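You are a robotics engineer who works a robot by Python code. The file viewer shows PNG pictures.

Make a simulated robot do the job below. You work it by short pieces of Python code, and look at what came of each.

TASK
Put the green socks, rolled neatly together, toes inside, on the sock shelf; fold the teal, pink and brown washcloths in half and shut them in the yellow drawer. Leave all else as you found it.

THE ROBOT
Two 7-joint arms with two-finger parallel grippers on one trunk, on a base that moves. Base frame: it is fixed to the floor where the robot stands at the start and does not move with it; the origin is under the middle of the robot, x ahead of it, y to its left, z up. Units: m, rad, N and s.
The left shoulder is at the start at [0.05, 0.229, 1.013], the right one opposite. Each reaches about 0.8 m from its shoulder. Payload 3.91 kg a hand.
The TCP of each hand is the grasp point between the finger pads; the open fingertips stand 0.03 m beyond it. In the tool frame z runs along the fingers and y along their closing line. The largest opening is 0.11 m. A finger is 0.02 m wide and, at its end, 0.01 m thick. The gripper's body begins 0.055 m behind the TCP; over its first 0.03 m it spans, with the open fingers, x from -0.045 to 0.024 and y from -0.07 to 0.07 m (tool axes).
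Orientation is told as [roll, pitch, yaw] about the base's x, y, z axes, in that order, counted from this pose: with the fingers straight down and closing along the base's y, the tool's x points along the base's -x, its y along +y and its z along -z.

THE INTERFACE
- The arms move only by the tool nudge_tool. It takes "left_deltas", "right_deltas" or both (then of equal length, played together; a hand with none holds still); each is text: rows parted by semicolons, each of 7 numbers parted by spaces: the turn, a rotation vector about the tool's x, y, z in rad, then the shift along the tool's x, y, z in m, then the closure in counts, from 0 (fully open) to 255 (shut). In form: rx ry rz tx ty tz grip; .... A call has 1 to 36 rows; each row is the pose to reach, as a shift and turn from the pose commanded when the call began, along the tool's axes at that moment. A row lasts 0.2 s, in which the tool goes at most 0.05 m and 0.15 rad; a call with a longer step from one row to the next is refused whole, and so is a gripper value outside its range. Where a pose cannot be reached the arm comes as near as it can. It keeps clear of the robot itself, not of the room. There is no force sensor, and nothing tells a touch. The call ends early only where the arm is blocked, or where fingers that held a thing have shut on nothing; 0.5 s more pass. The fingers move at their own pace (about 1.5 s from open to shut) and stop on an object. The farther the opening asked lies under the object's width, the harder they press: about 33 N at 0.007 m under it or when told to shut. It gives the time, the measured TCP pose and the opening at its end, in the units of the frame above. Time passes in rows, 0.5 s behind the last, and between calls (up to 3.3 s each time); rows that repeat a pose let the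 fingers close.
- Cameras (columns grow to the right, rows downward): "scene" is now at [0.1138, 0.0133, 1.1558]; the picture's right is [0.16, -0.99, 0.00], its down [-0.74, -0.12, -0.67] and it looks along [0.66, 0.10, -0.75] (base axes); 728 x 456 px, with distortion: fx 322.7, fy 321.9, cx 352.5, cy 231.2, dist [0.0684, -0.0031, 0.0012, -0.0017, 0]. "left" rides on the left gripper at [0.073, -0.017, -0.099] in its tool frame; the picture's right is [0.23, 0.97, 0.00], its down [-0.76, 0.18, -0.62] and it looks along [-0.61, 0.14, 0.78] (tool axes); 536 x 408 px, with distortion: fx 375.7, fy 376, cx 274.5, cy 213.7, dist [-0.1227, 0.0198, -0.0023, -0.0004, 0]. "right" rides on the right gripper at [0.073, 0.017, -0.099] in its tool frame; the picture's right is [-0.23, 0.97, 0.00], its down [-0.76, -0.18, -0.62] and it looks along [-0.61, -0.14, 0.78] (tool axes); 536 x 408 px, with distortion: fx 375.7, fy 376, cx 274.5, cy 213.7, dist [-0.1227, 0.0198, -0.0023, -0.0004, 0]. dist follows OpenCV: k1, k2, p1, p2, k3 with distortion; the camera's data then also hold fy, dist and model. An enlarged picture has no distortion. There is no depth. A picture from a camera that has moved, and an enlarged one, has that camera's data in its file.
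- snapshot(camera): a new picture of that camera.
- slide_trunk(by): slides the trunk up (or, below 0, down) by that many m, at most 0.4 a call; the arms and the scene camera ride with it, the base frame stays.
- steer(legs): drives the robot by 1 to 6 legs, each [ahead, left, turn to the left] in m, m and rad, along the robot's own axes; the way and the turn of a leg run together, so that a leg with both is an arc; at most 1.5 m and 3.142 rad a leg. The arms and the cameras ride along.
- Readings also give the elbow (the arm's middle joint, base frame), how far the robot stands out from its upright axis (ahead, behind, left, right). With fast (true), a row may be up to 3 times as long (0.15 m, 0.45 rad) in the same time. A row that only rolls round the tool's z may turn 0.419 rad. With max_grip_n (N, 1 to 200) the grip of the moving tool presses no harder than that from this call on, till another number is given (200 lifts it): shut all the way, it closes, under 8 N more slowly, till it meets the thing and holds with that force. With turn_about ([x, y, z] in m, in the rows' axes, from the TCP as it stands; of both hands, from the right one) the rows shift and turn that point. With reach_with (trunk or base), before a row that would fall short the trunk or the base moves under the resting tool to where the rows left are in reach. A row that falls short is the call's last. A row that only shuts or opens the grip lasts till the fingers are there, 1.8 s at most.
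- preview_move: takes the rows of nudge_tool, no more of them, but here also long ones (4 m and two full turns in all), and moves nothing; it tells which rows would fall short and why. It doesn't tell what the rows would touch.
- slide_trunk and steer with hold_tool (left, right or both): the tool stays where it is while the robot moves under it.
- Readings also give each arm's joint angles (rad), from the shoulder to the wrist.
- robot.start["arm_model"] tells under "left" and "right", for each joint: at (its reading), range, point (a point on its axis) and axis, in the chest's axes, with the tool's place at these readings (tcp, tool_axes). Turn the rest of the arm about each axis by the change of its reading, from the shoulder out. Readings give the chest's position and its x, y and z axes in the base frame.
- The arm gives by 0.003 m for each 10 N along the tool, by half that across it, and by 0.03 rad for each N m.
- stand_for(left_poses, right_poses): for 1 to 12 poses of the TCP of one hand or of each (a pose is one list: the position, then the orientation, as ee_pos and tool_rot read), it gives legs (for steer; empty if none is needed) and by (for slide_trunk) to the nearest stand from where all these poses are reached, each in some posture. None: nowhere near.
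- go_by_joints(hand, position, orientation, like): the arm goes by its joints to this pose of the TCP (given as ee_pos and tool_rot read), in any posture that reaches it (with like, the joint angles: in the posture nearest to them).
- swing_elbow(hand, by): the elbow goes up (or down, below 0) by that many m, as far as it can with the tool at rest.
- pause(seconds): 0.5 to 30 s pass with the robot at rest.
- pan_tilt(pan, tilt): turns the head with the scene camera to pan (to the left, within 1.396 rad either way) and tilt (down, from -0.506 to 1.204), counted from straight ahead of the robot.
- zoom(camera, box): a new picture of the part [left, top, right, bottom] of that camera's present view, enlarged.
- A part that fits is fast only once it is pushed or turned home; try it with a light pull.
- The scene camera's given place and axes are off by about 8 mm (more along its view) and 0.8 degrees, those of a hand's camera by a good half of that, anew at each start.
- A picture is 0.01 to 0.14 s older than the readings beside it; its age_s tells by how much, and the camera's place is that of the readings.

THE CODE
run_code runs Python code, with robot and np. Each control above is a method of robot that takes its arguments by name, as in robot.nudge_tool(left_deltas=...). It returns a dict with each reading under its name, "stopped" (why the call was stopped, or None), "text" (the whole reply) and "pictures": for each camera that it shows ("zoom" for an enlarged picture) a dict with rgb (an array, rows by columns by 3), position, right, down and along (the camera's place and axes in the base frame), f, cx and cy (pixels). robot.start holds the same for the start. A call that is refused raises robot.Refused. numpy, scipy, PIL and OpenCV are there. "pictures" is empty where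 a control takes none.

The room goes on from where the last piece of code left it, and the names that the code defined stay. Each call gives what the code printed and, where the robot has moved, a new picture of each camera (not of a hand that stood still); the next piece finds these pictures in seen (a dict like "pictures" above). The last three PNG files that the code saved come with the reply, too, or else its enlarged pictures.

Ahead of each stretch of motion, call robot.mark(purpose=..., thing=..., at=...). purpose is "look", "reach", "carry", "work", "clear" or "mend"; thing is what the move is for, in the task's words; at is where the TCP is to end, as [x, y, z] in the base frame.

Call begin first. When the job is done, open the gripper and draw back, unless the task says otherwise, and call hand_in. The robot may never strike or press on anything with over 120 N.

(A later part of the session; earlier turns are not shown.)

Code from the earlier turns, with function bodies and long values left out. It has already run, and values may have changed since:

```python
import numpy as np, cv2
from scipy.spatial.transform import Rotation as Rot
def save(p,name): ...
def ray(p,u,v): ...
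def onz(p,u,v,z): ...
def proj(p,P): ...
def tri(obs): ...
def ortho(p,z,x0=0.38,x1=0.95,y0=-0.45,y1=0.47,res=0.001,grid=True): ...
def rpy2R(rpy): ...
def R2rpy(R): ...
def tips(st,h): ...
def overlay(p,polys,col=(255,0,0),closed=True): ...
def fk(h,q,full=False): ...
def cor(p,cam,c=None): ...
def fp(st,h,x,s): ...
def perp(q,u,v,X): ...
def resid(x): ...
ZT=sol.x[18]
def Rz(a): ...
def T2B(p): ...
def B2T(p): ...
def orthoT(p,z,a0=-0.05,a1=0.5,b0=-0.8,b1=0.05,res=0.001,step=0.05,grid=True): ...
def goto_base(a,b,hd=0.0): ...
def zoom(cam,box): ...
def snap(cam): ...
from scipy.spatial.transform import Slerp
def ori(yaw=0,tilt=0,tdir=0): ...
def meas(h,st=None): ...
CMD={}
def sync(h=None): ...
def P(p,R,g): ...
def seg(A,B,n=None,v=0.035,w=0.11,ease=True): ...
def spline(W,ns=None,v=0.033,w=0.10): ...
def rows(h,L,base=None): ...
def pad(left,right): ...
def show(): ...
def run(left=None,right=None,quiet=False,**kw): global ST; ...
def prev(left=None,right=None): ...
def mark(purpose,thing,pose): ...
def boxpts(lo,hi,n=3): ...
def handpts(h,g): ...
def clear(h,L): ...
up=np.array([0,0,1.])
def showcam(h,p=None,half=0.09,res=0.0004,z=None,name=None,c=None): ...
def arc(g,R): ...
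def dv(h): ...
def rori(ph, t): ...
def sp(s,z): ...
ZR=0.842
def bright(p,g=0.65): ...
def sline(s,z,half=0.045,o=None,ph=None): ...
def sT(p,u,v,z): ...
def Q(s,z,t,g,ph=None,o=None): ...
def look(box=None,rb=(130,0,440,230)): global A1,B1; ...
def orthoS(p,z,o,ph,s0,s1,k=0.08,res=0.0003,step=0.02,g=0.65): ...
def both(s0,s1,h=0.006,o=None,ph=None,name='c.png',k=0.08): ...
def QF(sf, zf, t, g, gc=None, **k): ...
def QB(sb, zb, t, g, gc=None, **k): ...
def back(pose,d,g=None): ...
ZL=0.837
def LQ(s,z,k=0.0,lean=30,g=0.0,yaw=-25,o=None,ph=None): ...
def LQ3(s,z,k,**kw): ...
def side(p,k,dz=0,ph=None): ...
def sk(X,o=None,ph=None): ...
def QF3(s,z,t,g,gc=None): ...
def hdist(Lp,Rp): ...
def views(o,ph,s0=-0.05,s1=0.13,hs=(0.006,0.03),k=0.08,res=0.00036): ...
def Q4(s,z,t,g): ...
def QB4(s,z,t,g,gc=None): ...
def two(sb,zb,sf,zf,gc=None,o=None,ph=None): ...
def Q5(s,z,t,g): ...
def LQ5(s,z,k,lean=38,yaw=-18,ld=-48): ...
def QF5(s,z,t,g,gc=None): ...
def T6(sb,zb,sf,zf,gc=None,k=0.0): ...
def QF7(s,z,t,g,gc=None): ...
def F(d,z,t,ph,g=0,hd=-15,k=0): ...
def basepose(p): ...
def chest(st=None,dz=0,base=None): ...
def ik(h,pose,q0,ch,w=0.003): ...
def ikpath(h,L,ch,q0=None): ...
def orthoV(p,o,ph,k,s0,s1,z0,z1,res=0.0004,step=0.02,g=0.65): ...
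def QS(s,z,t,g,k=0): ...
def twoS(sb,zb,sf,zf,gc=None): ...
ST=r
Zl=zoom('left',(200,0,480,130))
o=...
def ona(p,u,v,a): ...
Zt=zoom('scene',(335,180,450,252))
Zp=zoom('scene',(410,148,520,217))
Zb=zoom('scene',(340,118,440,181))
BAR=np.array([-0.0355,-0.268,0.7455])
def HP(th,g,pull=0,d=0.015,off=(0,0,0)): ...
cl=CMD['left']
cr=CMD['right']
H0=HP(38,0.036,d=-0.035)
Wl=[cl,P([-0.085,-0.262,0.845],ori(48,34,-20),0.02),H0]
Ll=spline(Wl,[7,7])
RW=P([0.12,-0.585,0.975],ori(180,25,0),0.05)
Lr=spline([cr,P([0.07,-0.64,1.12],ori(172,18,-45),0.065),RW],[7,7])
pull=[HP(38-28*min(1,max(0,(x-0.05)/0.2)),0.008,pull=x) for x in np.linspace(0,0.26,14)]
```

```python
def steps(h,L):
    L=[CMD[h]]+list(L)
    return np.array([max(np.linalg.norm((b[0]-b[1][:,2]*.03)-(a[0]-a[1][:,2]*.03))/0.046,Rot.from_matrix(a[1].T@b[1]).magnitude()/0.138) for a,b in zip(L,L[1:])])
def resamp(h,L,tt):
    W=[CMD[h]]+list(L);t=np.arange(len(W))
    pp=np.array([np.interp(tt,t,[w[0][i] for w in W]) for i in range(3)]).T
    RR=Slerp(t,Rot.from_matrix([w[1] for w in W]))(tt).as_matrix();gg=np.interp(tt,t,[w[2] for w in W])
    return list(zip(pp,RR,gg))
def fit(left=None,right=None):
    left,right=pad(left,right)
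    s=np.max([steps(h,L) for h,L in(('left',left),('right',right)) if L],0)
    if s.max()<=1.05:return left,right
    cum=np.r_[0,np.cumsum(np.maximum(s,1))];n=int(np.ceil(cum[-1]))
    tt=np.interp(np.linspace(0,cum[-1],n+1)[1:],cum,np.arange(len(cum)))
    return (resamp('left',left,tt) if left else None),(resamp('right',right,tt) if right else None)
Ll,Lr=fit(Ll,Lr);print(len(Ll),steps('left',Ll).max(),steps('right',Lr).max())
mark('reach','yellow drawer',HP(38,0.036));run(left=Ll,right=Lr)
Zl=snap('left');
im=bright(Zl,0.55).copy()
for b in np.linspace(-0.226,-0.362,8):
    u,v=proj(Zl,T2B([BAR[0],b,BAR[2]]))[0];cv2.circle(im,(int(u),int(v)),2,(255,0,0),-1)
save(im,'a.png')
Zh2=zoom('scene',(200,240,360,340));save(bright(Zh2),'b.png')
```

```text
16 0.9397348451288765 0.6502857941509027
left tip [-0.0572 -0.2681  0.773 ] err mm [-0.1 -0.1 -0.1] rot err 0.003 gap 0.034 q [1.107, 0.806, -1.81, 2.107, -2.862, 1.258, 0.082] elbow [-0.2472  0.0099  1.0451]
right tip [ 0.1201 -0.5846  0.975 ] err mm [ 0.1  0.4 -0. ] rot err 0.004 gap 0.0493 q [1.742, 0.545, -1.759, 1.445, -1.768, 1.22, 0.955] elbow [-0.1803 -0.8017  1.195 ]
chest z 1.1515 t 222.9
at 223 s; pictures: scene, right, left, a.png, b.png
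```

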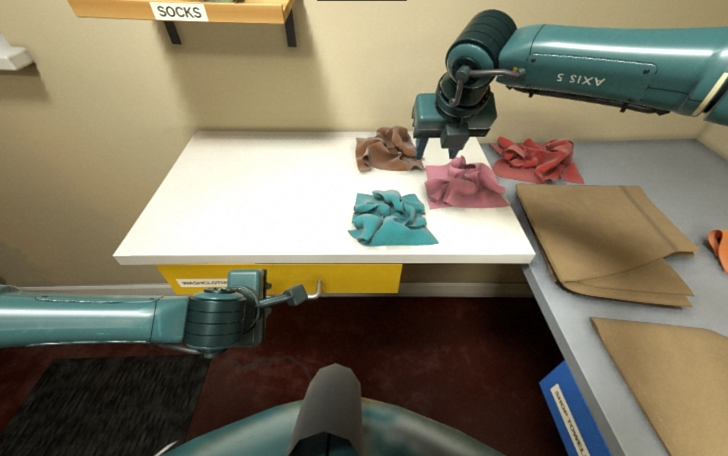

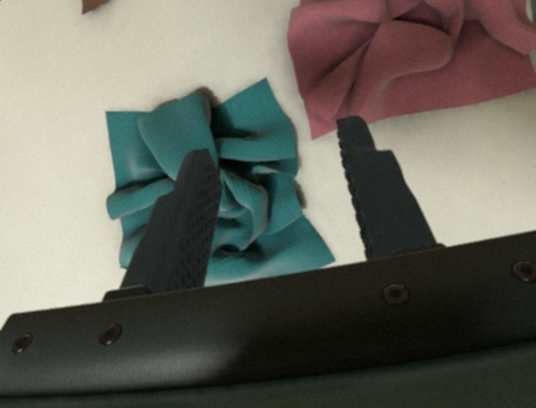

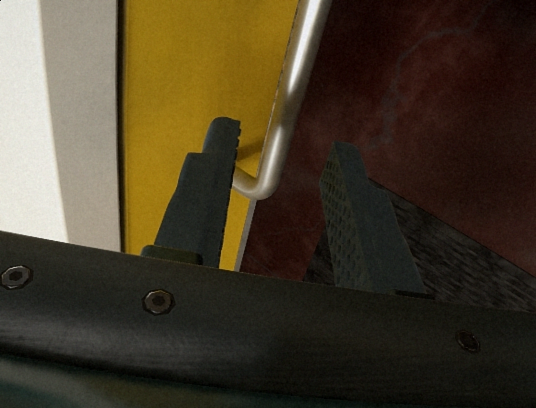

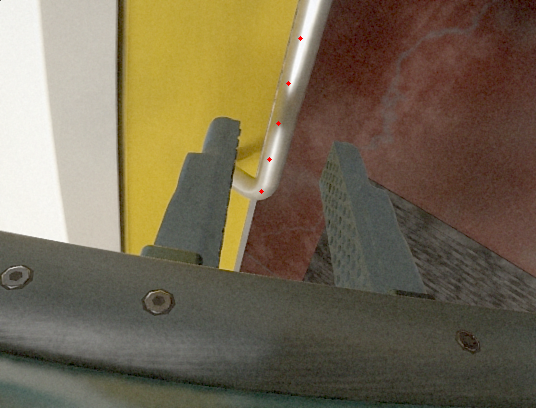

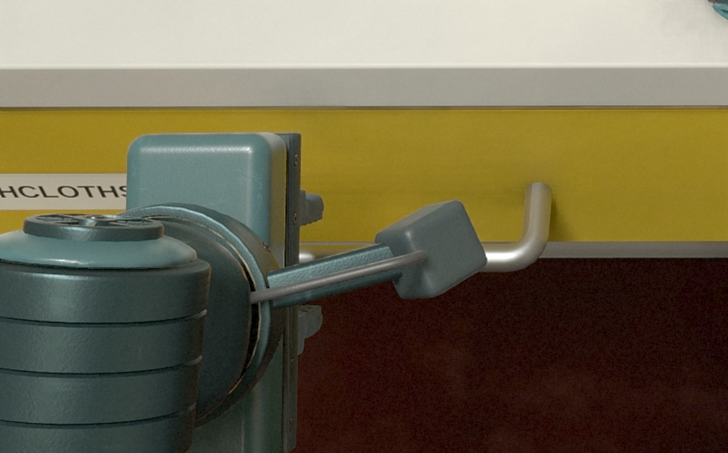

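```python
off=(-0.001,0,-0.0008)
def th_(x):return 38-28*min(1,max(0,(x-0.05)/0.2))
La=seg(CMD['left'],HP(38,0.032,off=off),3)+seg(HP(38,0.032,off=off),HP(38,0.003,off=off),3)+[HP(38,0.003,off=off)]
xs=[0.004,0.012,0.026,0.044,0.064,0.084,0.104,0.124,0.142,0.158,0.17]
Lp=[HP(th_(x),0.003,pull=x,off=off) for x in xs]
r=prev(left=La+Lp);assert 'every row is in reach' in r['text']
run(left=La)
assert 0.006<ST['left_finger_gap']<0.014
mark('work','yellow drawer',Lp[-1]);run(left=Lp)
Zh2=zoom('scene',(90,220,450,445));save(bright(Zh2),'b.png')
```

```text
every row is in reach
left tip [-0.0271 -0.2683  0.7326] err mm [ 0.1 -0.3 -0.2] rot err 0.003 gap 0.0116 q [1.215, 0.702, -2.004, 1.915, -2.861, 1.096, 0.208] elbow [-0.2196 -0.0143  1.0569]
right tip [ 0.12   -0.5851  0.9751] err mm [-0.  -0.1  0.1] rot err 0.004 gap 0.0493 q [1.742, 0.545, -1.758, 1.445, -1.768, 1.222, 0.955] elbow [-0.1803 -0.8017  1.195 ]
chest z 1.1511 t 225.2
left tip [-0.193  -0.2683  0.7329] err mm [ 8.1 -0.3  2.2] rot err 0.024 gap 0.0119 q [1.346, 0.686, -2.306, 2.304, -2.758, 1.26, 0.471] elbow [-0.2098 -0.0148  1.0832]
right tip [ 0.1204 -0.5852  0.9746] err mm [ 0.4 -0.2 -0.4] rot err 0.003 gap 0.0493 q [1.742, 0.546, -1.759, 1.445, -1.768, 1.22, 0.955] elbow [-0.1803 -0.8017  1.195 ]
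chest z 1.1519 t 228.7
at 229 s; pictures: scene, left, b.png
```

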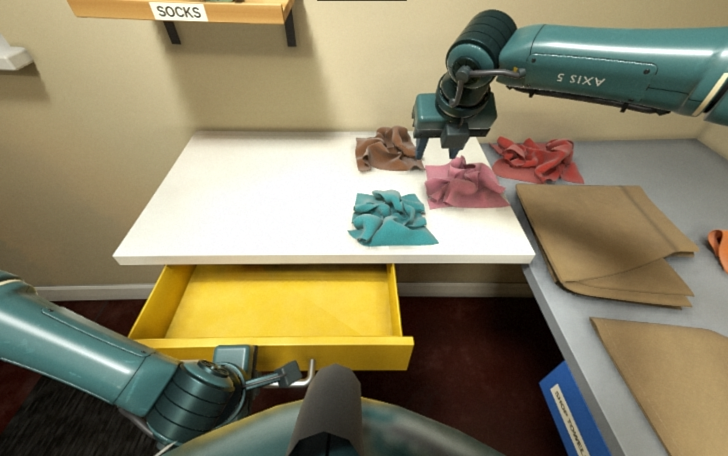

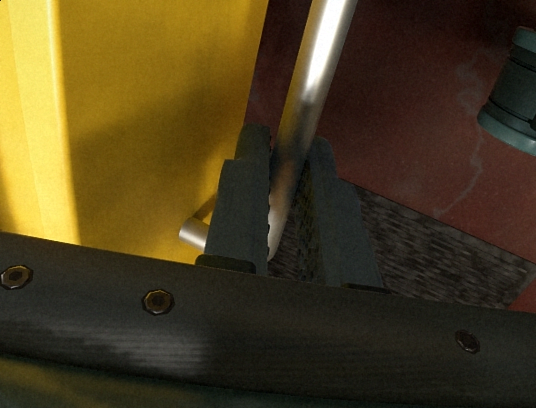

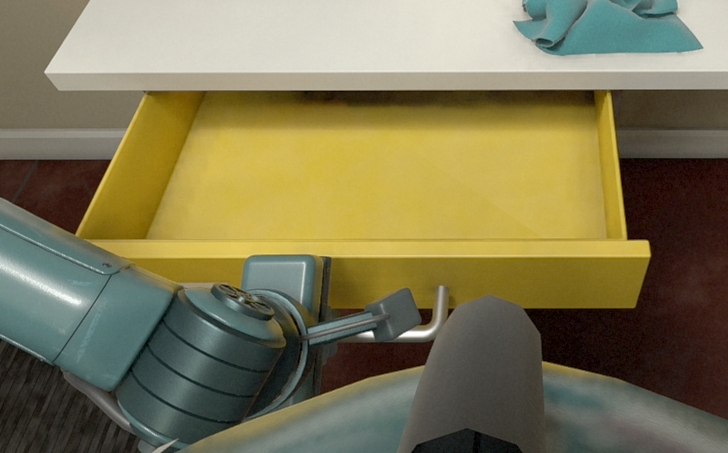

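```python
Lp=[HP(th_(x),0.003,pull=x,off=off) for x in (0.177,0.186,0.193)]
run(left=Lp)
```

```text
left tip [-0.2174 -0.2685  0.7327] err mm [ 7.4 -0.5  2.3] rot err 0.027 gap 0.0116 q [1.281, 0.726, -2.255, 2.349, -2.738, 1.297, 0.429] elbow [-0.2204 -0.0055  1.0698]
right tip [ 0.1204 -0.585   0.9747] err mm [ 0.4 -0.  -0.3] rot err 0.003 gap 0.0493 q [1.742, 0.546, -1.758, 1.445, -1.768, 1.222, 0.955] elbow [-0.1803 -0.8017  1.195 ]
chest z 1.1512 t 229.6
at 230 s; pictures: scene, left
```

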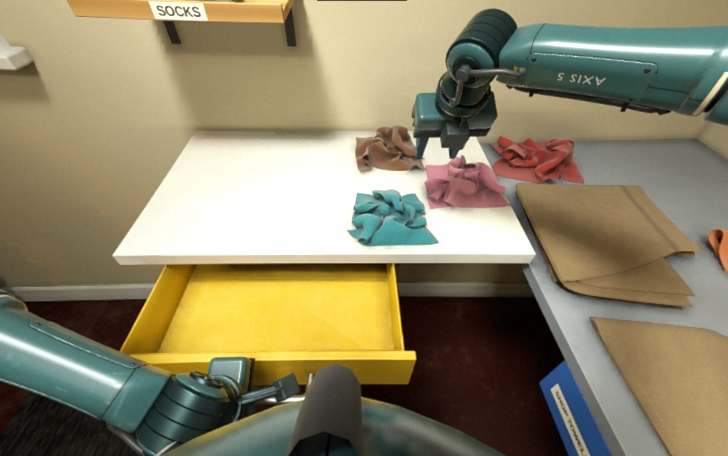

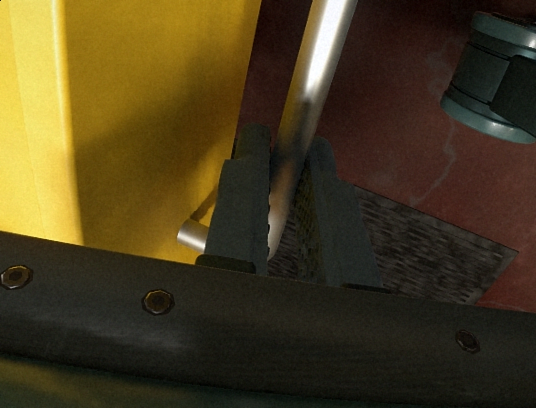

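```python
Rt=zoom('right',(80,50,360,290))
i1=bright(orthoT(Zt,ZT+0.002,0.0,0.22,-0.63,-0.40,0.0005,0.02));i2=bright(orthoT(Rt,ZR+0.002,0.0,0.22,-0.63,-0.40,0.0005,0.02),0.55)
save(np.hstack([i1,i2]),'a.png')
Zd=zoom('scene',(100,230,440,442));save(bright(Zd),'b.png')
save(bright(Rt,0.5),'c.png')
```

```text
at 230 s; pictures: a.png, b.png, c.png
```

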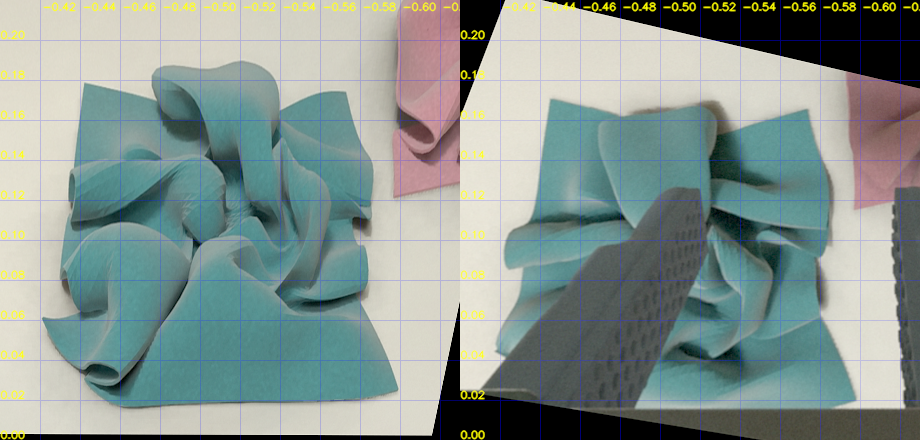

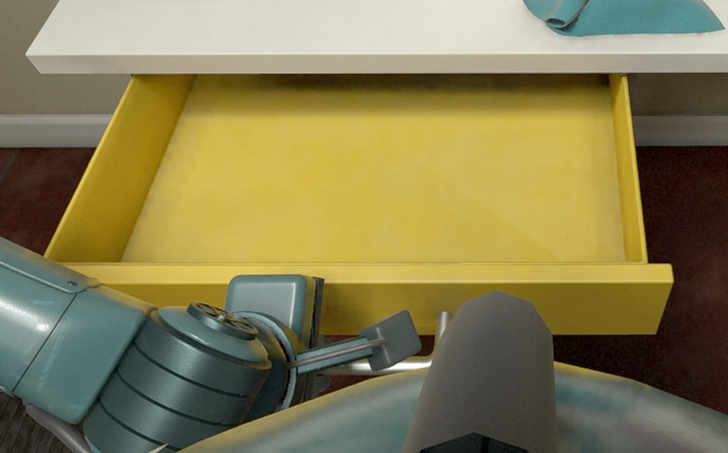

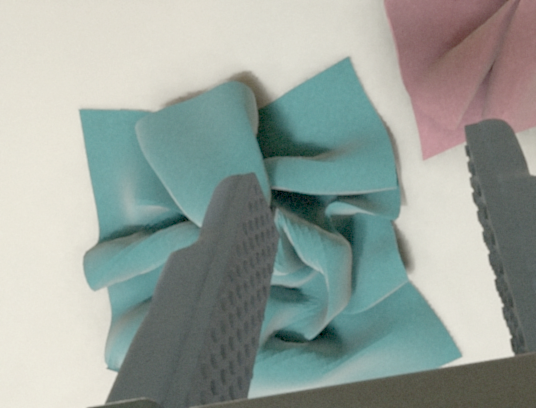

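```python
for z in (0.70,0.71,0.72,0.73):
    print(z,[np.round(B2T(onz(Zd,*uv,z))[:2],3) for uv in((196,78),(121,262),(610,78),(625,262))])
for z in (0.78,0.79,0.80):
    print(z,[np.round(B2T(onz(Zd,*uv,z))[:2],3) for uv in((135,78),(48,256),(622,78),(641,262))])
for z in (0.80,0.803,0.806):print(z,[np.round(B2T(onz(Zd,*uv,z))[:2],3) for uv in((400,263),(400,280),(670,264),(674,281))])
print(ona(Zd,658,334,-0.186))
```

```text
0.7 [array([ 0.077, -0.07 ]), array([-0.124, -0.071]), array([ 0.076, -0.511]), array([-0.125, -0.51 ])]
0.71 [array([ 0.07 , -0.076]), array([-0.129, -0.077]), array([ 0.068, -0.51 ]), array([-0.129, -0.509])]
0.72 [array([ 0.062, -0.082]), array([-0.133, -0.083]), array([ 0.06 , -0.509]), array([-0.134, -0.507])]
0.73 [array([ 0.054, -0.088]), array([-0.138, -0.089]), array([ 0.053, -0.508]), array([-0.138, -0.506])]
0.78 [array([ 0.015, -0.062]), array([-0.155, -0.062]), array([ 0.014, -0.512]), array([-0.16 , -0.512])]
0.79 [array([ 0.008, -0.069]), array([-0.159, -0.069]), array([ 0.006, -0.511]), array([-0.165, -0.511])]
0.8 [array([-0.   , -0.076]), array([-0.164, -0.076]), array([-0.002, -0.509]), array([-0.169, -0.509])]
0.8 [array([-0.169, -0.335]), array([-0.182, -0.336]), array([-0.17, -0.53]), array([-0.183, -0.531])]
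0.803 [array([-0.171, -0.335]), array([-0.183, -0.337]), array([-0.172, -0.529]), array([-0.184, -0.531])]
0.806 [array([-0.172, -0.336]), array([-0.184, -0.337]), array([-0.173, -0.529]), array([-0.185, -0.53 ])]
[-0.186  -0.5309  0.7035]
at 230 s; pictures: none, as the robot has not moved
```

```python
Lp=[HP(th_(x),0.003,pull=x,off=off) for x in (0.203,0.217,0.231,0.244,0.254,0.260)]
r=prev(left=Lp);assert 'every row is in reach' in r['text']
mark('work','yellow drawer',Lp[-1]);run(left=Lp)
```

```text
every row is in reach
left tip [-0.2861 -0.269   0.7332] err mm [ 7.8 -1.   3.2] rot err 0.022 gap 0.0116 q [1.169, 0.752, -2.231, 2.447, -2.704, 1.361, 0.426] elbow [-0.2352  0.0006  1.048 ]
right tip [ 0.1203 -0.585   0.9745] err mm [ 0.3 -0.  -0.5] rot err 0.003 gap 0.0493 q [1.742, 0.546, -1.759, 1.445, -1.768, 1.222, 0.955] elbow [-0.1803 -0.8017  1.195 ]
chest z 1.1515 t 231.1
at 231 s; pictures: scene, left
```

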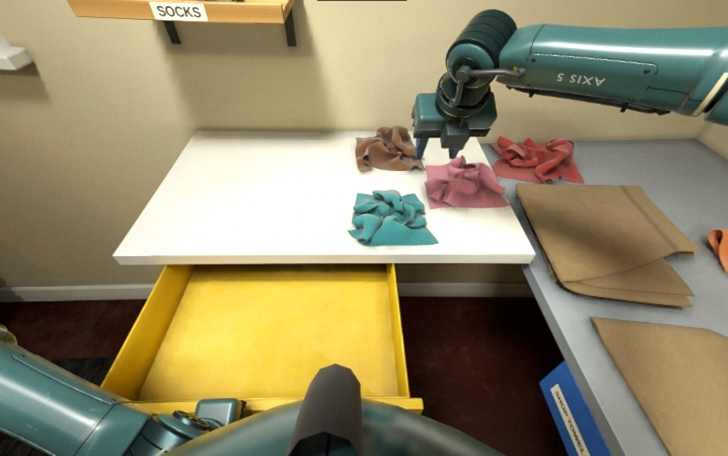

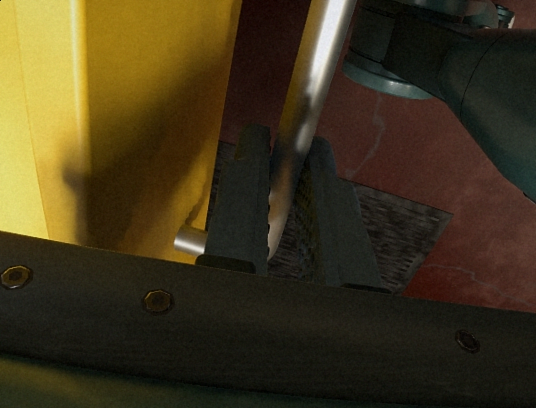

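```python
def CP(a,b,z,g,rot=0,tilt=25,tdir=None):
    """camera-away pinch pose; rot = turn of the closing line from b (deg)"""
    return P([a,b,z],ori(180+rot,tilt,rot if tdir is None else tdir),g)
cl=CMD['left'];cr=CMD['right']
A_=HP(10,0.026,pull=0.254,off=(0,0,0.0015));B_=back(A_,0.035);B_[0][0]=A_[0][0]-0.003
Wl=[A_,B_,P([-0.275,-0.272,0.835],ori(97,10,0),0.026),P([-0.09,-0.33,0.895],ori(135,17,-5),0.026),P([0.10,-0.415,0.898],ori(165,24,-8),0.026),CP(0.165,-0.446,ZL+0.024,0.026,-8,27)]
Ll=seg(cl,A_,2)+spline(Wl,[2,2,6,6,4])
RW=CP(0.15,-0.64,0.905,0.026,15,22)
Lr=[cr]*8+seg(cr,RW,len(Ll)-8)
Ll,Lr=fit(Ll,Lr)
print(clear('left',Ll),clear('right',Lr),hdist(Ll,Lr).min())
r=prev(left=Ll,right=Lr);assert 'every row is in reach' in r['text']
o=ikpath('left',Ll,chest());print(np.round(o[-1][0],2),o[-1][1])
```

```text
{'shelf': 0.115, 'wall': 0.24, 'table': 0.083, 'brkR': 0.241, 'brkL': 0.436} {'shelf': 0.238, 'wall': 0.239, 'table': 0.134, 'brkR': 0.373, 'brkL': 0.578} 0.066
left hand would fall short: row 4, 5, 6, 7, 8, 9 (row 4: joint 4 at its end (1 is at the shoulder); short by 0.011 m and 0.0 rad; another posture of the arm reaches the last pose; with reach_with the robot looks for a place from which the rows are in reach)
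Traceback (most recent call last):
  File "code118", line 12, in <module>
    r=prev(left=Ll,right=Lr);assert 'every row is in reach' in r['text']
                                    ^^^^^^^^^^^^^^^^^^^^^^^^^^^^^^^^^^^^
AssertionError
at 231 s; pictures: scene
```

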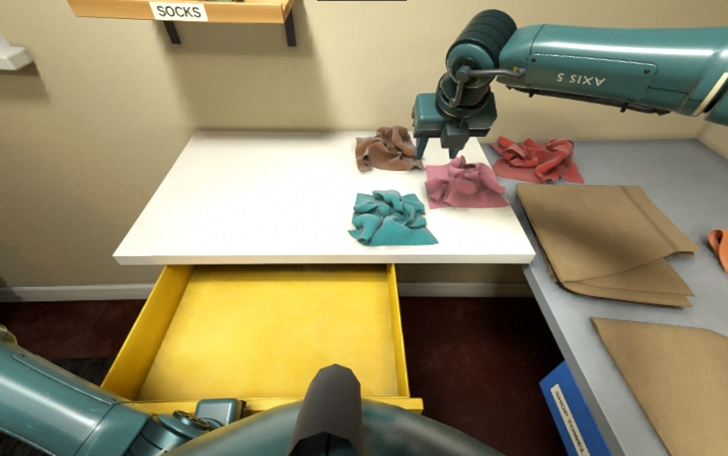

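```python
Wl=[A_,P([-0.290,-0.268,0.768],ori(90,1,0),0.026),P([-0.288,-0.274,0.828],ori(97,-13,0),0.026),P([-0.10,-0.33,0.895],ori(133,8,-5),0.026),P([0.10,-0.415,0.898],ori(165,24,-8),0.026),CP(0.165,-0.446,ZL+0.024,0.026,-8,27)]
Ll=seg(cl,A_,2)+spline(Wl,[2,3,6,6,4])
Lr=[cr]*8+seg(cr,RW,len(Ll)-8)
Ll,Lr=fit(Ll,Lr)
print(clear('left',Ll),clear('right',Lr),hdist(Ll,Lr).min(),len(Ll))
r=prev(left=Ll,right=Lr);assert 'every row is in reach' in r['text']
o=ikpath('left',Ll,chest());print(np.round(o[-1][0],2),o[-1][1])
mark('clear','yellow drawer',Ll[6]);run(left=Ll[:6],right=Lr[:6],quiet=True) if False else None
mark('reach','teal washcloth',Ll[-1]);run(left=Ll,right=Lr)
Lc_=snap('left');save(bright(Lc_,0.55),'a.png')
i1=bright(orthoT(Lc_,ZL+0.002,0.10,0.22,-0.52,-0.40,0.00025,0.01),0.55);save(i1,'b.png')
```

```text
{'shelf': 0.115, 'wall': 0.24, 'table': 0.083, 'brkR': 0.241, 'brkL': 0.436} {'shelf': 0.238, 'wall': 0.239, 'table': 0.134, 'brkR': 0.373, 'brkL': 0.578} 0.066 23
every row is in reach
[ 1.45 -0.01 -1.7   0.84 -1.93  1.05  0.84] 1.5183152831613989e-05
left tip [ 0.1646 -0.4462  0.8608] err mm [-0.4 -0.2 -0.2] rot err 0.001 gap 0.0258 q [1.447, -0.007, -1.7, 0.838, -1.93, 1.054, 0.84] elbow [-0.1431 -0.222   1.11  ]
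right tip [ 0.1499 -0.639   0.9052] err mm [-0.1  1.   0.2] rot err 0.007 gap 0.0252 q [1.585, 0.597, -1.738, 1.222, -1.656, 1.061, 0.408] elbow [-0.1844 -0.8163  1.1513]
chest z 1.151 t 236.4
at 236 s; pictures: scene, right, left, a.png, b.png
```

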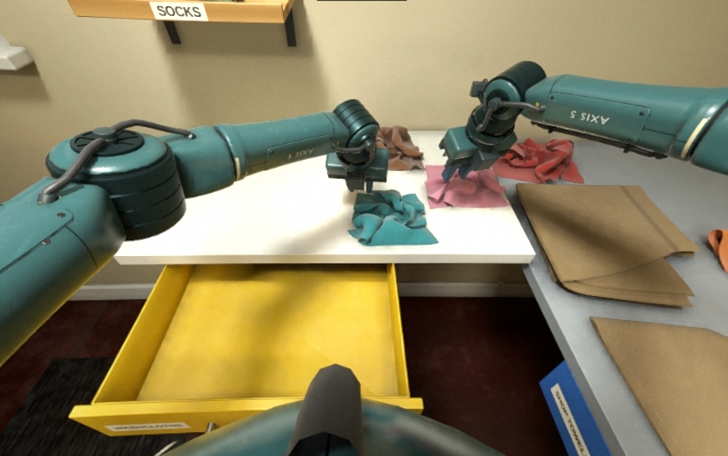

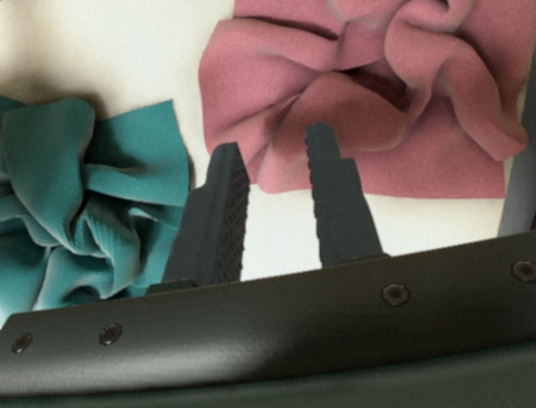

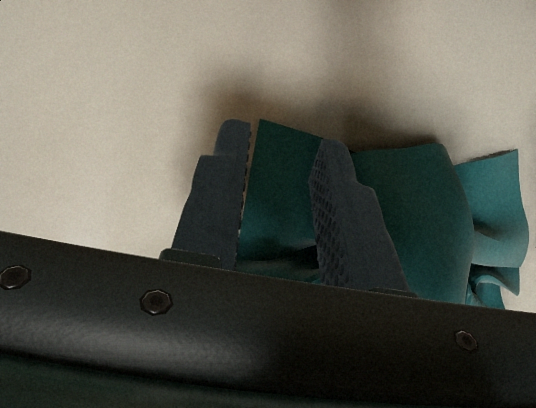

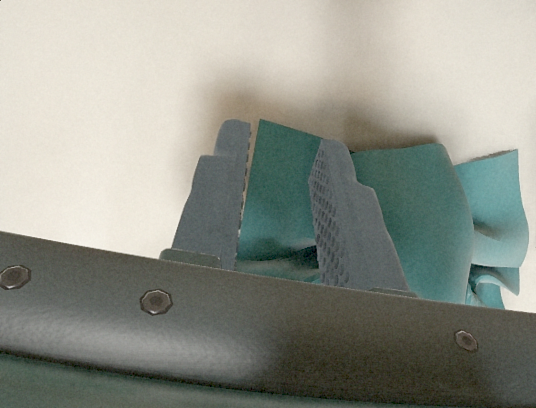

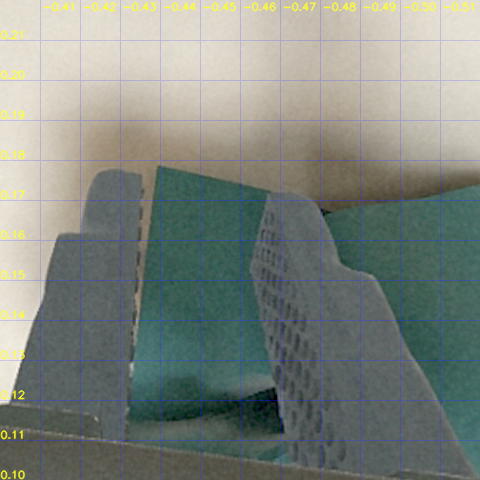

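```python
cl=CMD['left']
PLt=CP(0.167,-0.457,0.8415,0.026,-8,27)
Ll=spline([cl,CP(0.167,-0.449,0.850,0.026,-8,27),CP(0.167,-0.4565,0.8465,0.026,-8,27),PLt],[2,2,2])
run(left=Ll)
Z=zoom('left',(170,80,420,270));save(bright(Z,0.5),'a.png')
```

```text
left tip [ 0.1668 -0.4573  0.8438] err mm [-0.2 -0.3  2.3] rot err 0.004 gap 0.0258 q [1.41, -0.066, -1.705, 0.744, -1.937, 1.019, 0.817] elbow [-0.1462 -0.2408  1.099 ]
right tip [ 0.1497 -0.6389  0.9055] err mm [-0.3  1.1  0.5] rot err 0.007 gap 0.0252 q [1.585, 0.597, -1.738, 1.222, -1.656, 1.061, 0.408] elbow [-0.1844 -0.8163  1.1513]
chest z 1.1511 t 237.9
at 238 s; pictures: scene, left, a.png
```

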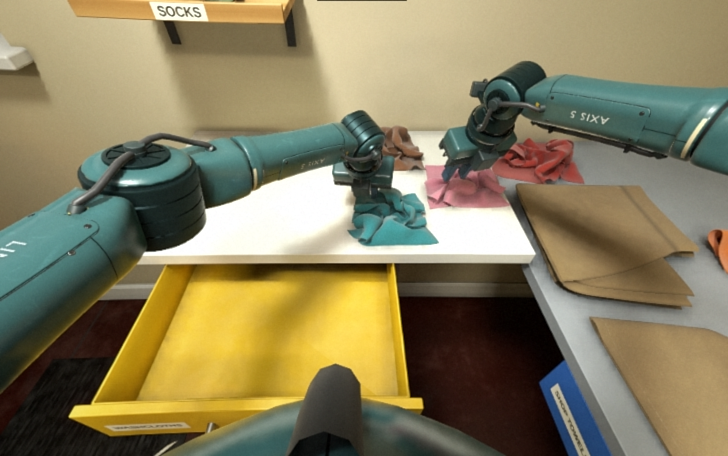

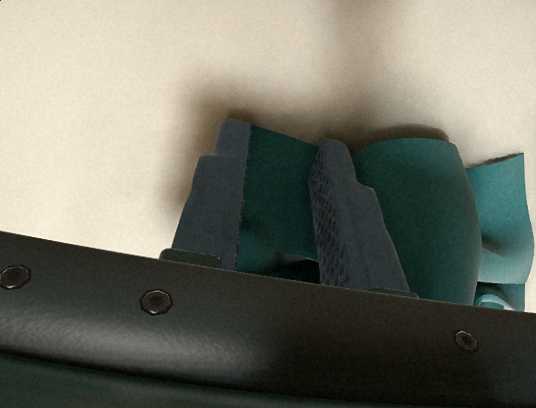

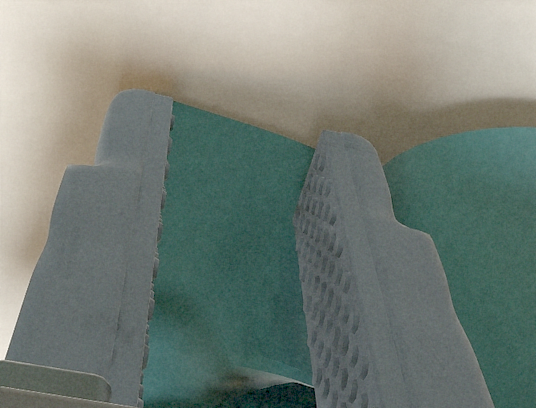

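```python
def closing(p,n=5,rise=0.0008):
    return [P(p[0]+up*rise*(i/n),p[1],p[2]*(1-i/n)) for i in range(1,n+1)]
Lc=closing(PLt,5);Lc+= [P(Lc[-1][0]+up*0.0004,PLt[1],0),P(Lc[-1][0]+up*0.001,PLt[1],0)]
run(left=Lc)
Z=zoom('left',(170,80,420,270));save(bright(Z,0.5),'a.png')
```

```text
left tip [ 0.1665 -0.4573  0.844 ] err mm [-0.5 -0.3  0.7] rot err 0.004 gap 0.0 q [1.412, -0.066, -1.705, 0.744, -1.934, 1.023, 0.813] elbow [-0.1462 -0.2411  1.1002]
right tip [ 0.1497 -0.6389  0.9054] err mm [-0.3  1.1  0.4] rot err 0.007 gap 0.0252 q [1.585, 0.597, -1.738, 1.222, -1.656, 1.061, 0.408] elbow [-0.1844 -0.8163  1.1513]
chest z 1.151 t 240.5
at 241 s; pictures: scene, left, a.png
```

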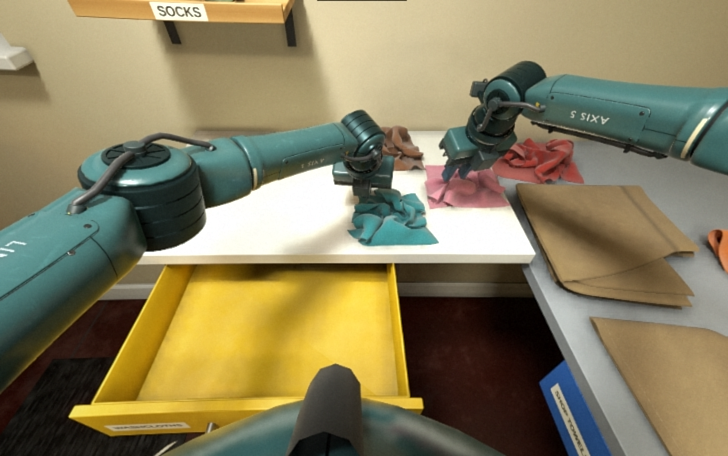

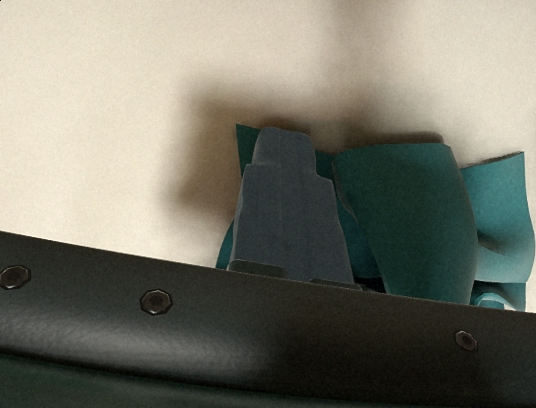

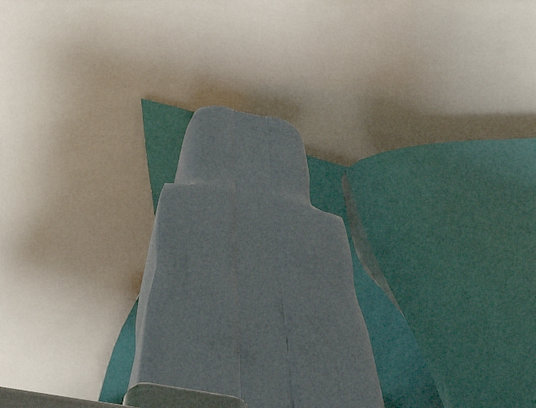

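```python
cl=CMD['left']
E=np.array([0.167,-0.457,0])+dv(80)*0.065
D0=CP(0.167,-0.457,0.8422,0,-8,27);D1_=CP(E[0],E[1],0.8422,0,-8,27)
E2=E+dv(-98)*0.011
U=CP(E2[0],E2[1],0.853,0.046,-8,27)
Ll=seg(cl,D0,1)+seg(D0,D1_,5)+seg(D1_,P(D1_[0]+up*0.009,D1_[1],0.004),2)+seg(P(D1_[0]+up*0.009,D1_[1],0.004),U,3)
r=prev(left=Ll);assert 'every row is in reach' in r['text']
mark('mend','teal washcloth',U);run(left=Ll)
Lc_=snap('left');
i1=bright(orthoT(Lc_,ZL+0.002,0.09,0.23,-0.50,-0.34,0.00025,0.01),0.55);save(i1,'b.png')
Zt=zoom('scene',(320,165,460,253));save(bright(Zt),'a.png')
```

```text
every row is in reach
left tip [ 0.1766 -0.4038  0.8531] err mm [-0.2  0.1  0.1] rot err 0.004 gap 0.0462 q [1.433, 0.087, -1.693, 0.871, -1.922, 1.019, 0.777] elbow [-0.1425 -0.193   1.106 ]
right tip [ 0.1498 -0.6389  0.9053] err mm [-0.2  1.1  0.3] rot err 0.007 gap 0.0252 q [1.585, 0.597, -1.738, 1.222, -1.656, 1.061, 0.408] elbow [-0.1844 -0.8163  1.1513]
chest z 1.151 t 243.2
at 243 s; pictures: scene, left, b.png, a.png
```

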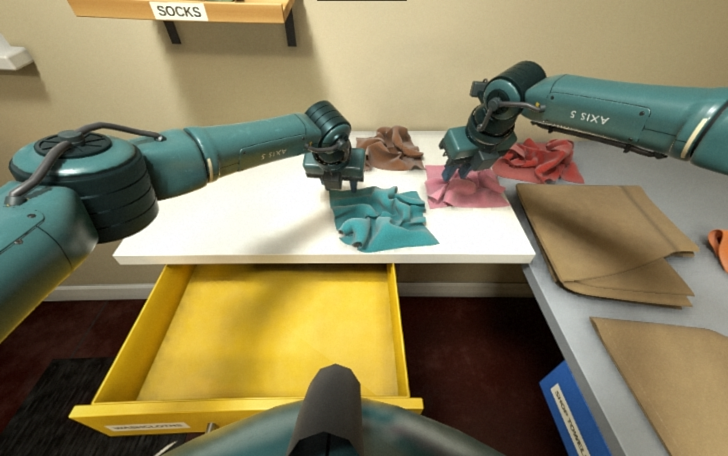

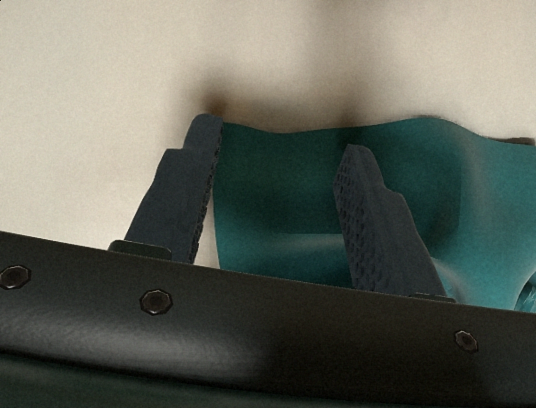

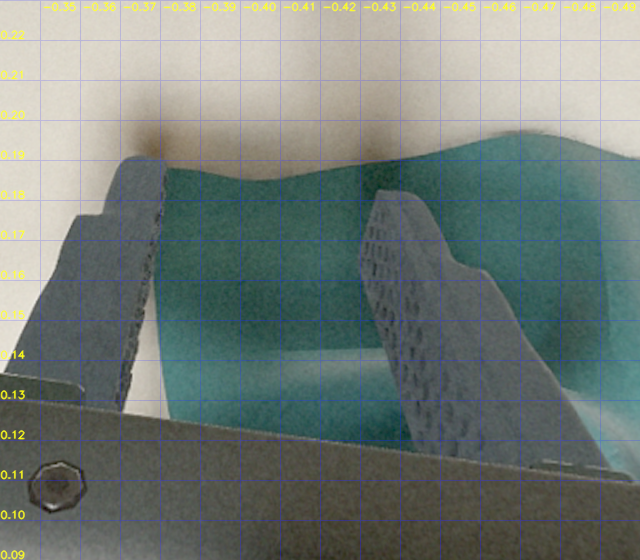

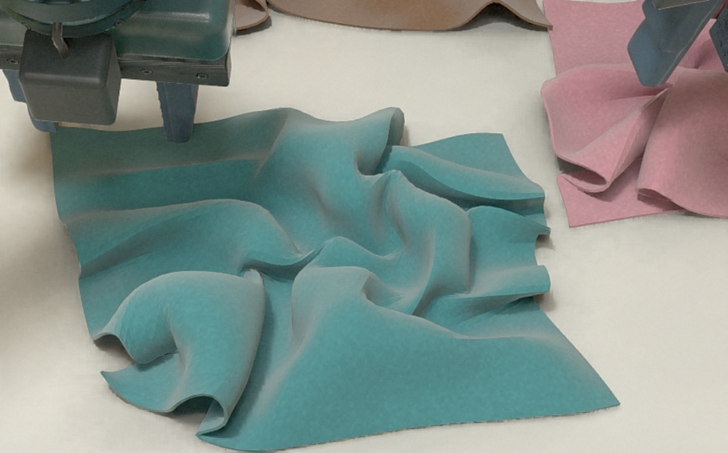

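```python
cl=CMD['left']
PLt=CP(0.179,-0.408,0.8418,0.046,-3,27)
Ll=seg(cl,PLt,3)+closing(PLt,7,0.0005);Ll+=[P(Ll[-1][0]+up*0.0004,PLt[1],0),P(Ll[-1][0]+up*0.001,PLt[1],0)]
mark('reach','teal washcloth',PLt);run(left=Ll)
Z=zoom('left',(150,70,430,283));save(bright(Z,0.5),'a.png')
Rc_=snap('right');save(bright(orthoT(Rc_,ZR-0.003,0.08,0.22,-0.64,-0.48,0.00025,0.01),0.55),'b.png')
```

```text
left tip [ 0.1791 -0.4082  0.8437] err mm [ 0.1 -0.2  0.4] rot err 0.003 gap 0.0024 q [1.417, 0.033, -1.703, 0.799, -1.946, 1.028, 0.864] elbow [-0.144  -0.2104  1.101 ]
right tip [ 0.1497 -0.639   0.9053] err mm [-0.3  1.   0.3] rot err 0.007 gap 0.0252 q [1.585, 0.597, -1.738, 1.222, -1.656, 1.061, 0.408] elbow [-0.1844 -0.8163  1.1513]
chest z 1.151 t 247.7
at 248 s; pictures: scene, left, a.png, b.png
```

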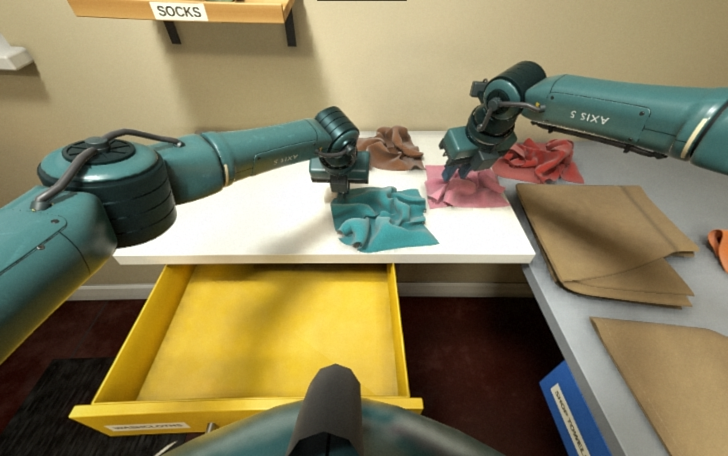

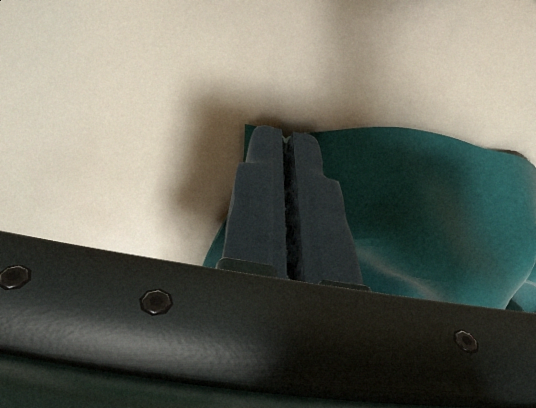

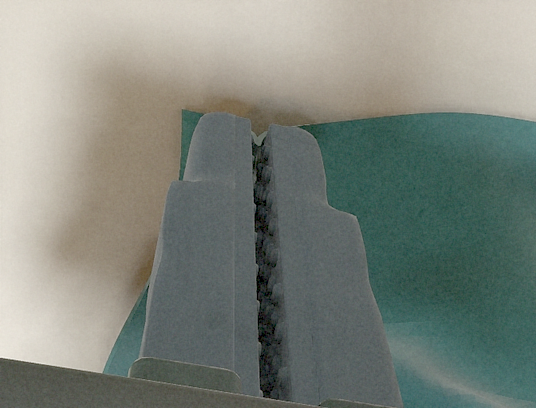

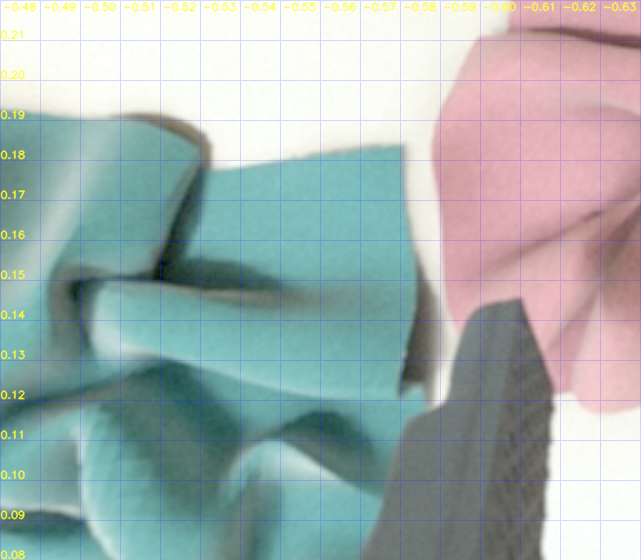

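```python
cl=CMD['left'];cr=CMD['right']
L1=CP(0.180,-0.355,0.856,0,-3,27)
Ll=spline([cl,CP(0.179,-0.398,0.851,0,-3,27),L1],[2,4])
R1_=CP(0.172,-0.548,0.868,0.046,3,24)
Lr=spline([cr,CP(0.168,-0.585,0.898,0.038,9,23),R1_],[3,3])
Ll,Lr=fit(Ll,Lr);print(hdist(Ll,Lr).min())
r=prev(left=Ll,right=Lr);assert 'every row is in reach' in r['text']
mark('reach','teal washcloth',R1_);run(left=Ll,right=Lr)
Rc_=snap('right');save(bright(orthoT(Rc_,ZR-0.003,0.08,0.22,-0.62,-0.46,0.00025,0.01),0.55),'b.png')
Zt=zoom('scene',(305,165,460,262));save(bright(Zt),'a.png')
```

```text
0.053
every row is in reach
left tip [ 0.1799 -0.355   0.8562] err mm [-0.1 -0.   0.2] rot err 0.002 gap 0.0024 q [1.445, 0.201, -1.696, 0.96, -1.939, 1.038, 0.848] elbow [-0.1452 -0.1583  1.1098]
right tip [ 0.1718 -0.5476  0.8684] err mm [-0.2  0.4  0.4] rot err 0.005 gap 0.0462 q [1.522, 0.298, -1.782, 1.028, -1.791, 1.042, 0.777] elbow [-0.1507 -0.7312  1.1322]
chest z 1.151 t 249.5
at 250 s; pictures: scene, right, left, b.png, a.png
```

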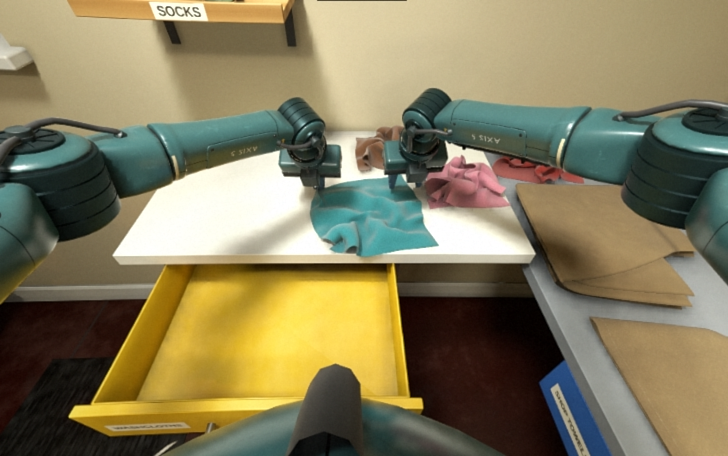

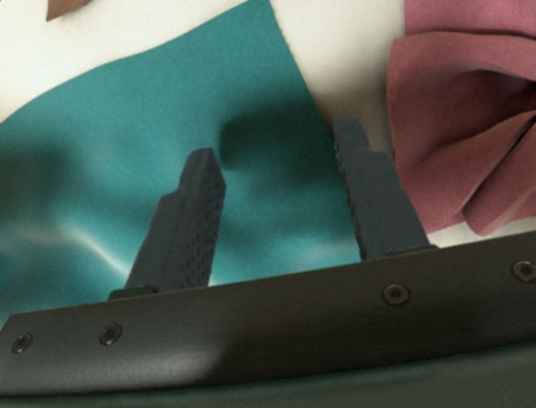

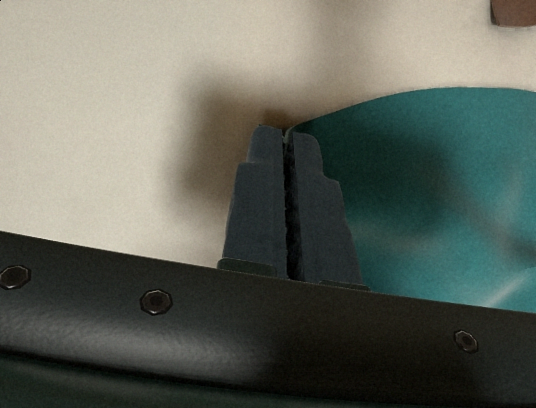

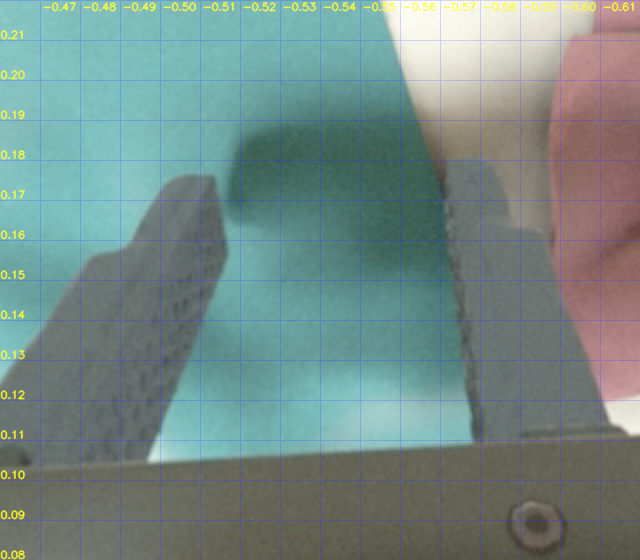

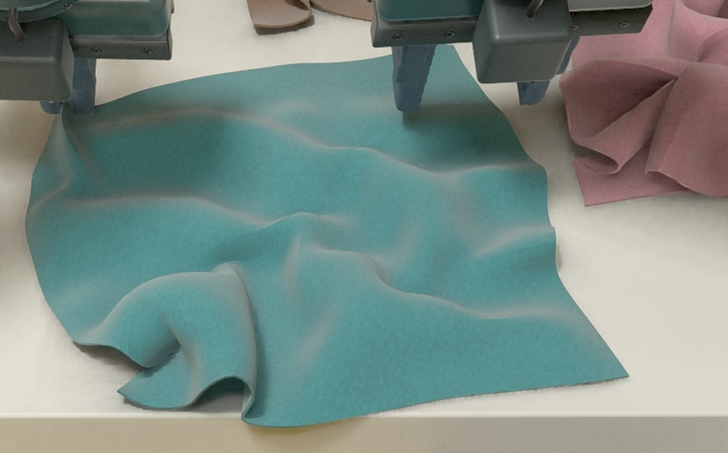

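```python
print(B2T(onz(Zt,452,45,ZT+0.002)),B2T(onz(Zt,500,110,ZT+0.002)),B2T(onz(Zt,380,55,ZT+0.002)))
for z in (0.836,0.839,0.842):print(z,[np.round(B2T(onz(Rc_,*uv,z)),4) for uv in((268,1),(250,1),(300,75),(170,40))])
for t in (28,32,36):
    p=CP(0.213,-0.528,0.845,0.046,14,t);q,e,_=ik('right',p,np.array(ST['right_joint angles']),chest());print(t,np.round(q,2),e)
save(bright(orthoT(Zt,ZT+0.002,-0.02,0.28,-0.64,-0.30,0.0005,0.02)),'a.png')
```

```text
[ 0.2445 -0.5486  0.8353] [ 0.1914 -0.5666  0.8353] [ 0.2363 -0.511   0.8353]
0.836 [array([ 0.2365, -0.5506,  0.836 ]), array([ 0.238 , -0.5426,  0.836 ]), array([ 0.2022, -0.56  ,  0.836 ]), array([ 0.2284, -0.5025,  0.836 ])]
0.839 [array([ 0.2357, -0.5508,  0.839 ]), array([ 0.2372, -0.5429,  0.839 ]), array([ 0.2019, -0.5601,  0.839 ]), array([ 0.2277, -0.5035,  0.839 ])]
0.842 [array([ 0.2348, -0.551 ,  0.842 ]), array([ 0.2363, -0.5433,  0.842 ]), array([ 0.2016, -0.5601,  0.842 ]), array([ 0.227 , -0.5045,  0.842 ])]
28 [ 1.43  0.17 -1.72  0.72 -1.72  0.89  0.4 ] 8.890696476153872e-05
32 [ 1.43  0.23 -1.76  0.84 -1.8   0.81  0.51] 4.8938771995931e-05
36 [ 1.44  0.27 -1.79  0.93 -1.89  0.74  0.63] 2.2990674155957474e-05
at 250 s; pictures: a.png
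```

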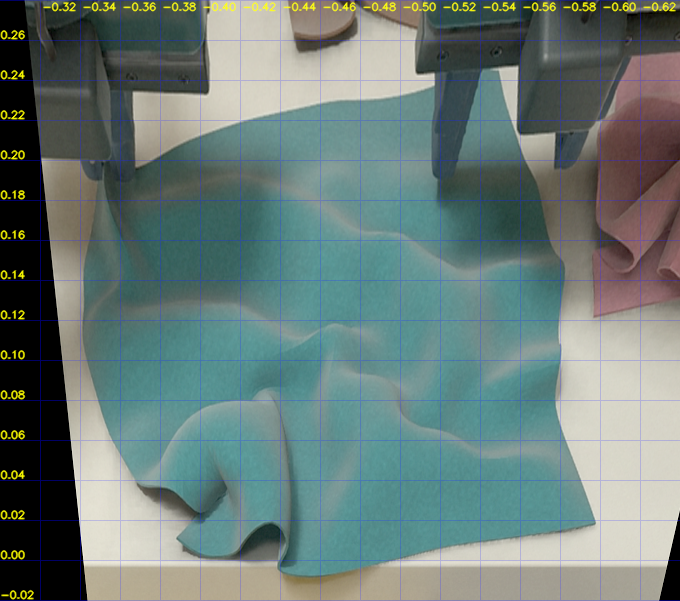

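```python
cr=CMD['right']
PRt=CP(0.223,-0.523,0.8435,0.046,14,28)
Lr=spline([cr,CP(0.214,-0.527,0.860,0.046,12,27),CP(0.223,-0.523,0.848,0.046,14,28),PRt],[3,2,1])
print(hdist([CMD['left']],Lr).min())
r=prev(right=Lr);assert 'every row is in reach' in r['text']
mark('reach','teal washcloth',PRt);run(right=Lr)
Z=zoom('right',(150,60,430,273));save(bright(Z,0.5),'a.png')
```

```text
0.041
every row is in reach
left tip [ 0.1794 -0.3549  0.8568] err mm [-0.6  0.1  0.8] rot err 0.003 gap 0.0024 q [1.445, 0.199, -1.696, 0.958, -1.939, 1.038, 0.848] elbow [-0.1452 -0.1583  1.1098]
right tip [ 0.2232 -0.522   0.8489] err mm [0.2 1.  5.4] rot err 0.008 gap 0.0462 q [1.419, 0.103, -1.693, 0.595, -1.686, 0.892, 0.309] elbow [-0.1452 -0.6704  1.102 ]
chest z 1.1514 t 251.1
at 251 s; pictures: scene, right, a.png
```

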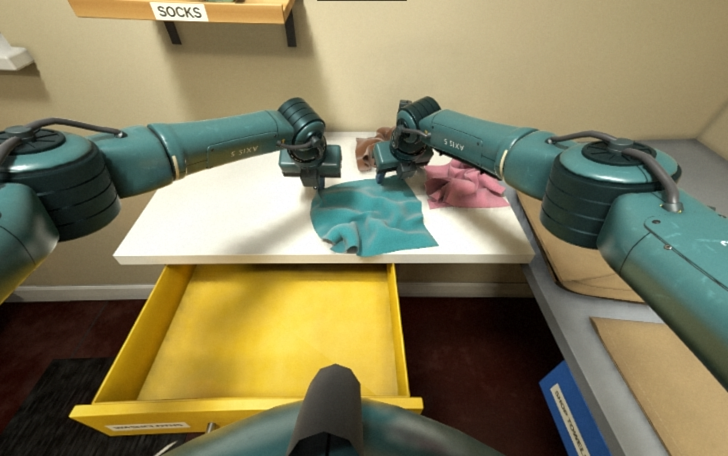

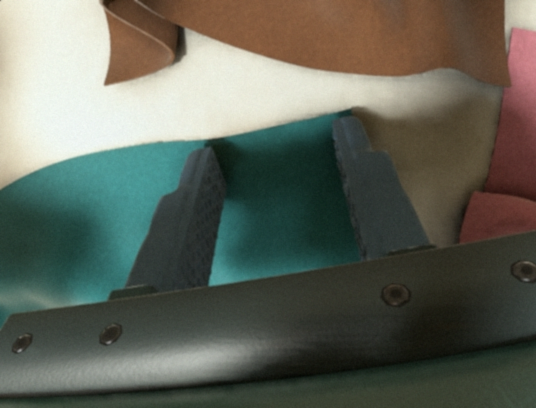

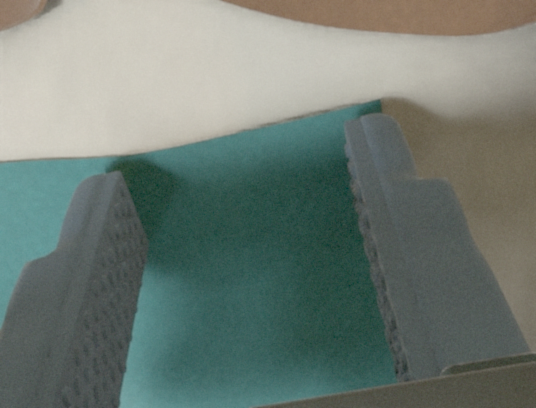

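```python
PRt=CP(0.223,-0.523,0.8465,0.046,14,28)
Lr=[PRt]+closing(PRt,7,0.0005);Lr+=[P(Lr[-1][0]+up*0.0004,PRt[1],0),P(Lr[-1][0]+up*0.0012,PRt[1],0)]
run(right=Lr)
Z=zoom('right',(150,60,430,273));save(bright(Z,0.5),'a.png')
```

```text
left tip [ 0.1801 -0.3566  0.8562] err mm [ 0.1 -1.6  0.2] rot err 0.009 gap 0.0024 q [1.443, 0.199, -1.695, 0.958, -1.939, 1.033, 0.848] elbow [-0.1443 -0.1585  1.11  ]
right tip [ 0.2223 -0.5191  0.8491] err mm [-0.7  3.9  0.9] rot err 0.014 gap 0.0024 q [1.421, 0.11, -1.695, 0.616, -1.689, 0.89, 0.325] elbow [-0.1449 -0.6728  1.1019]
chest z 1.151 t 254.9
at 255 s; pictures: scene, right, a.png
```

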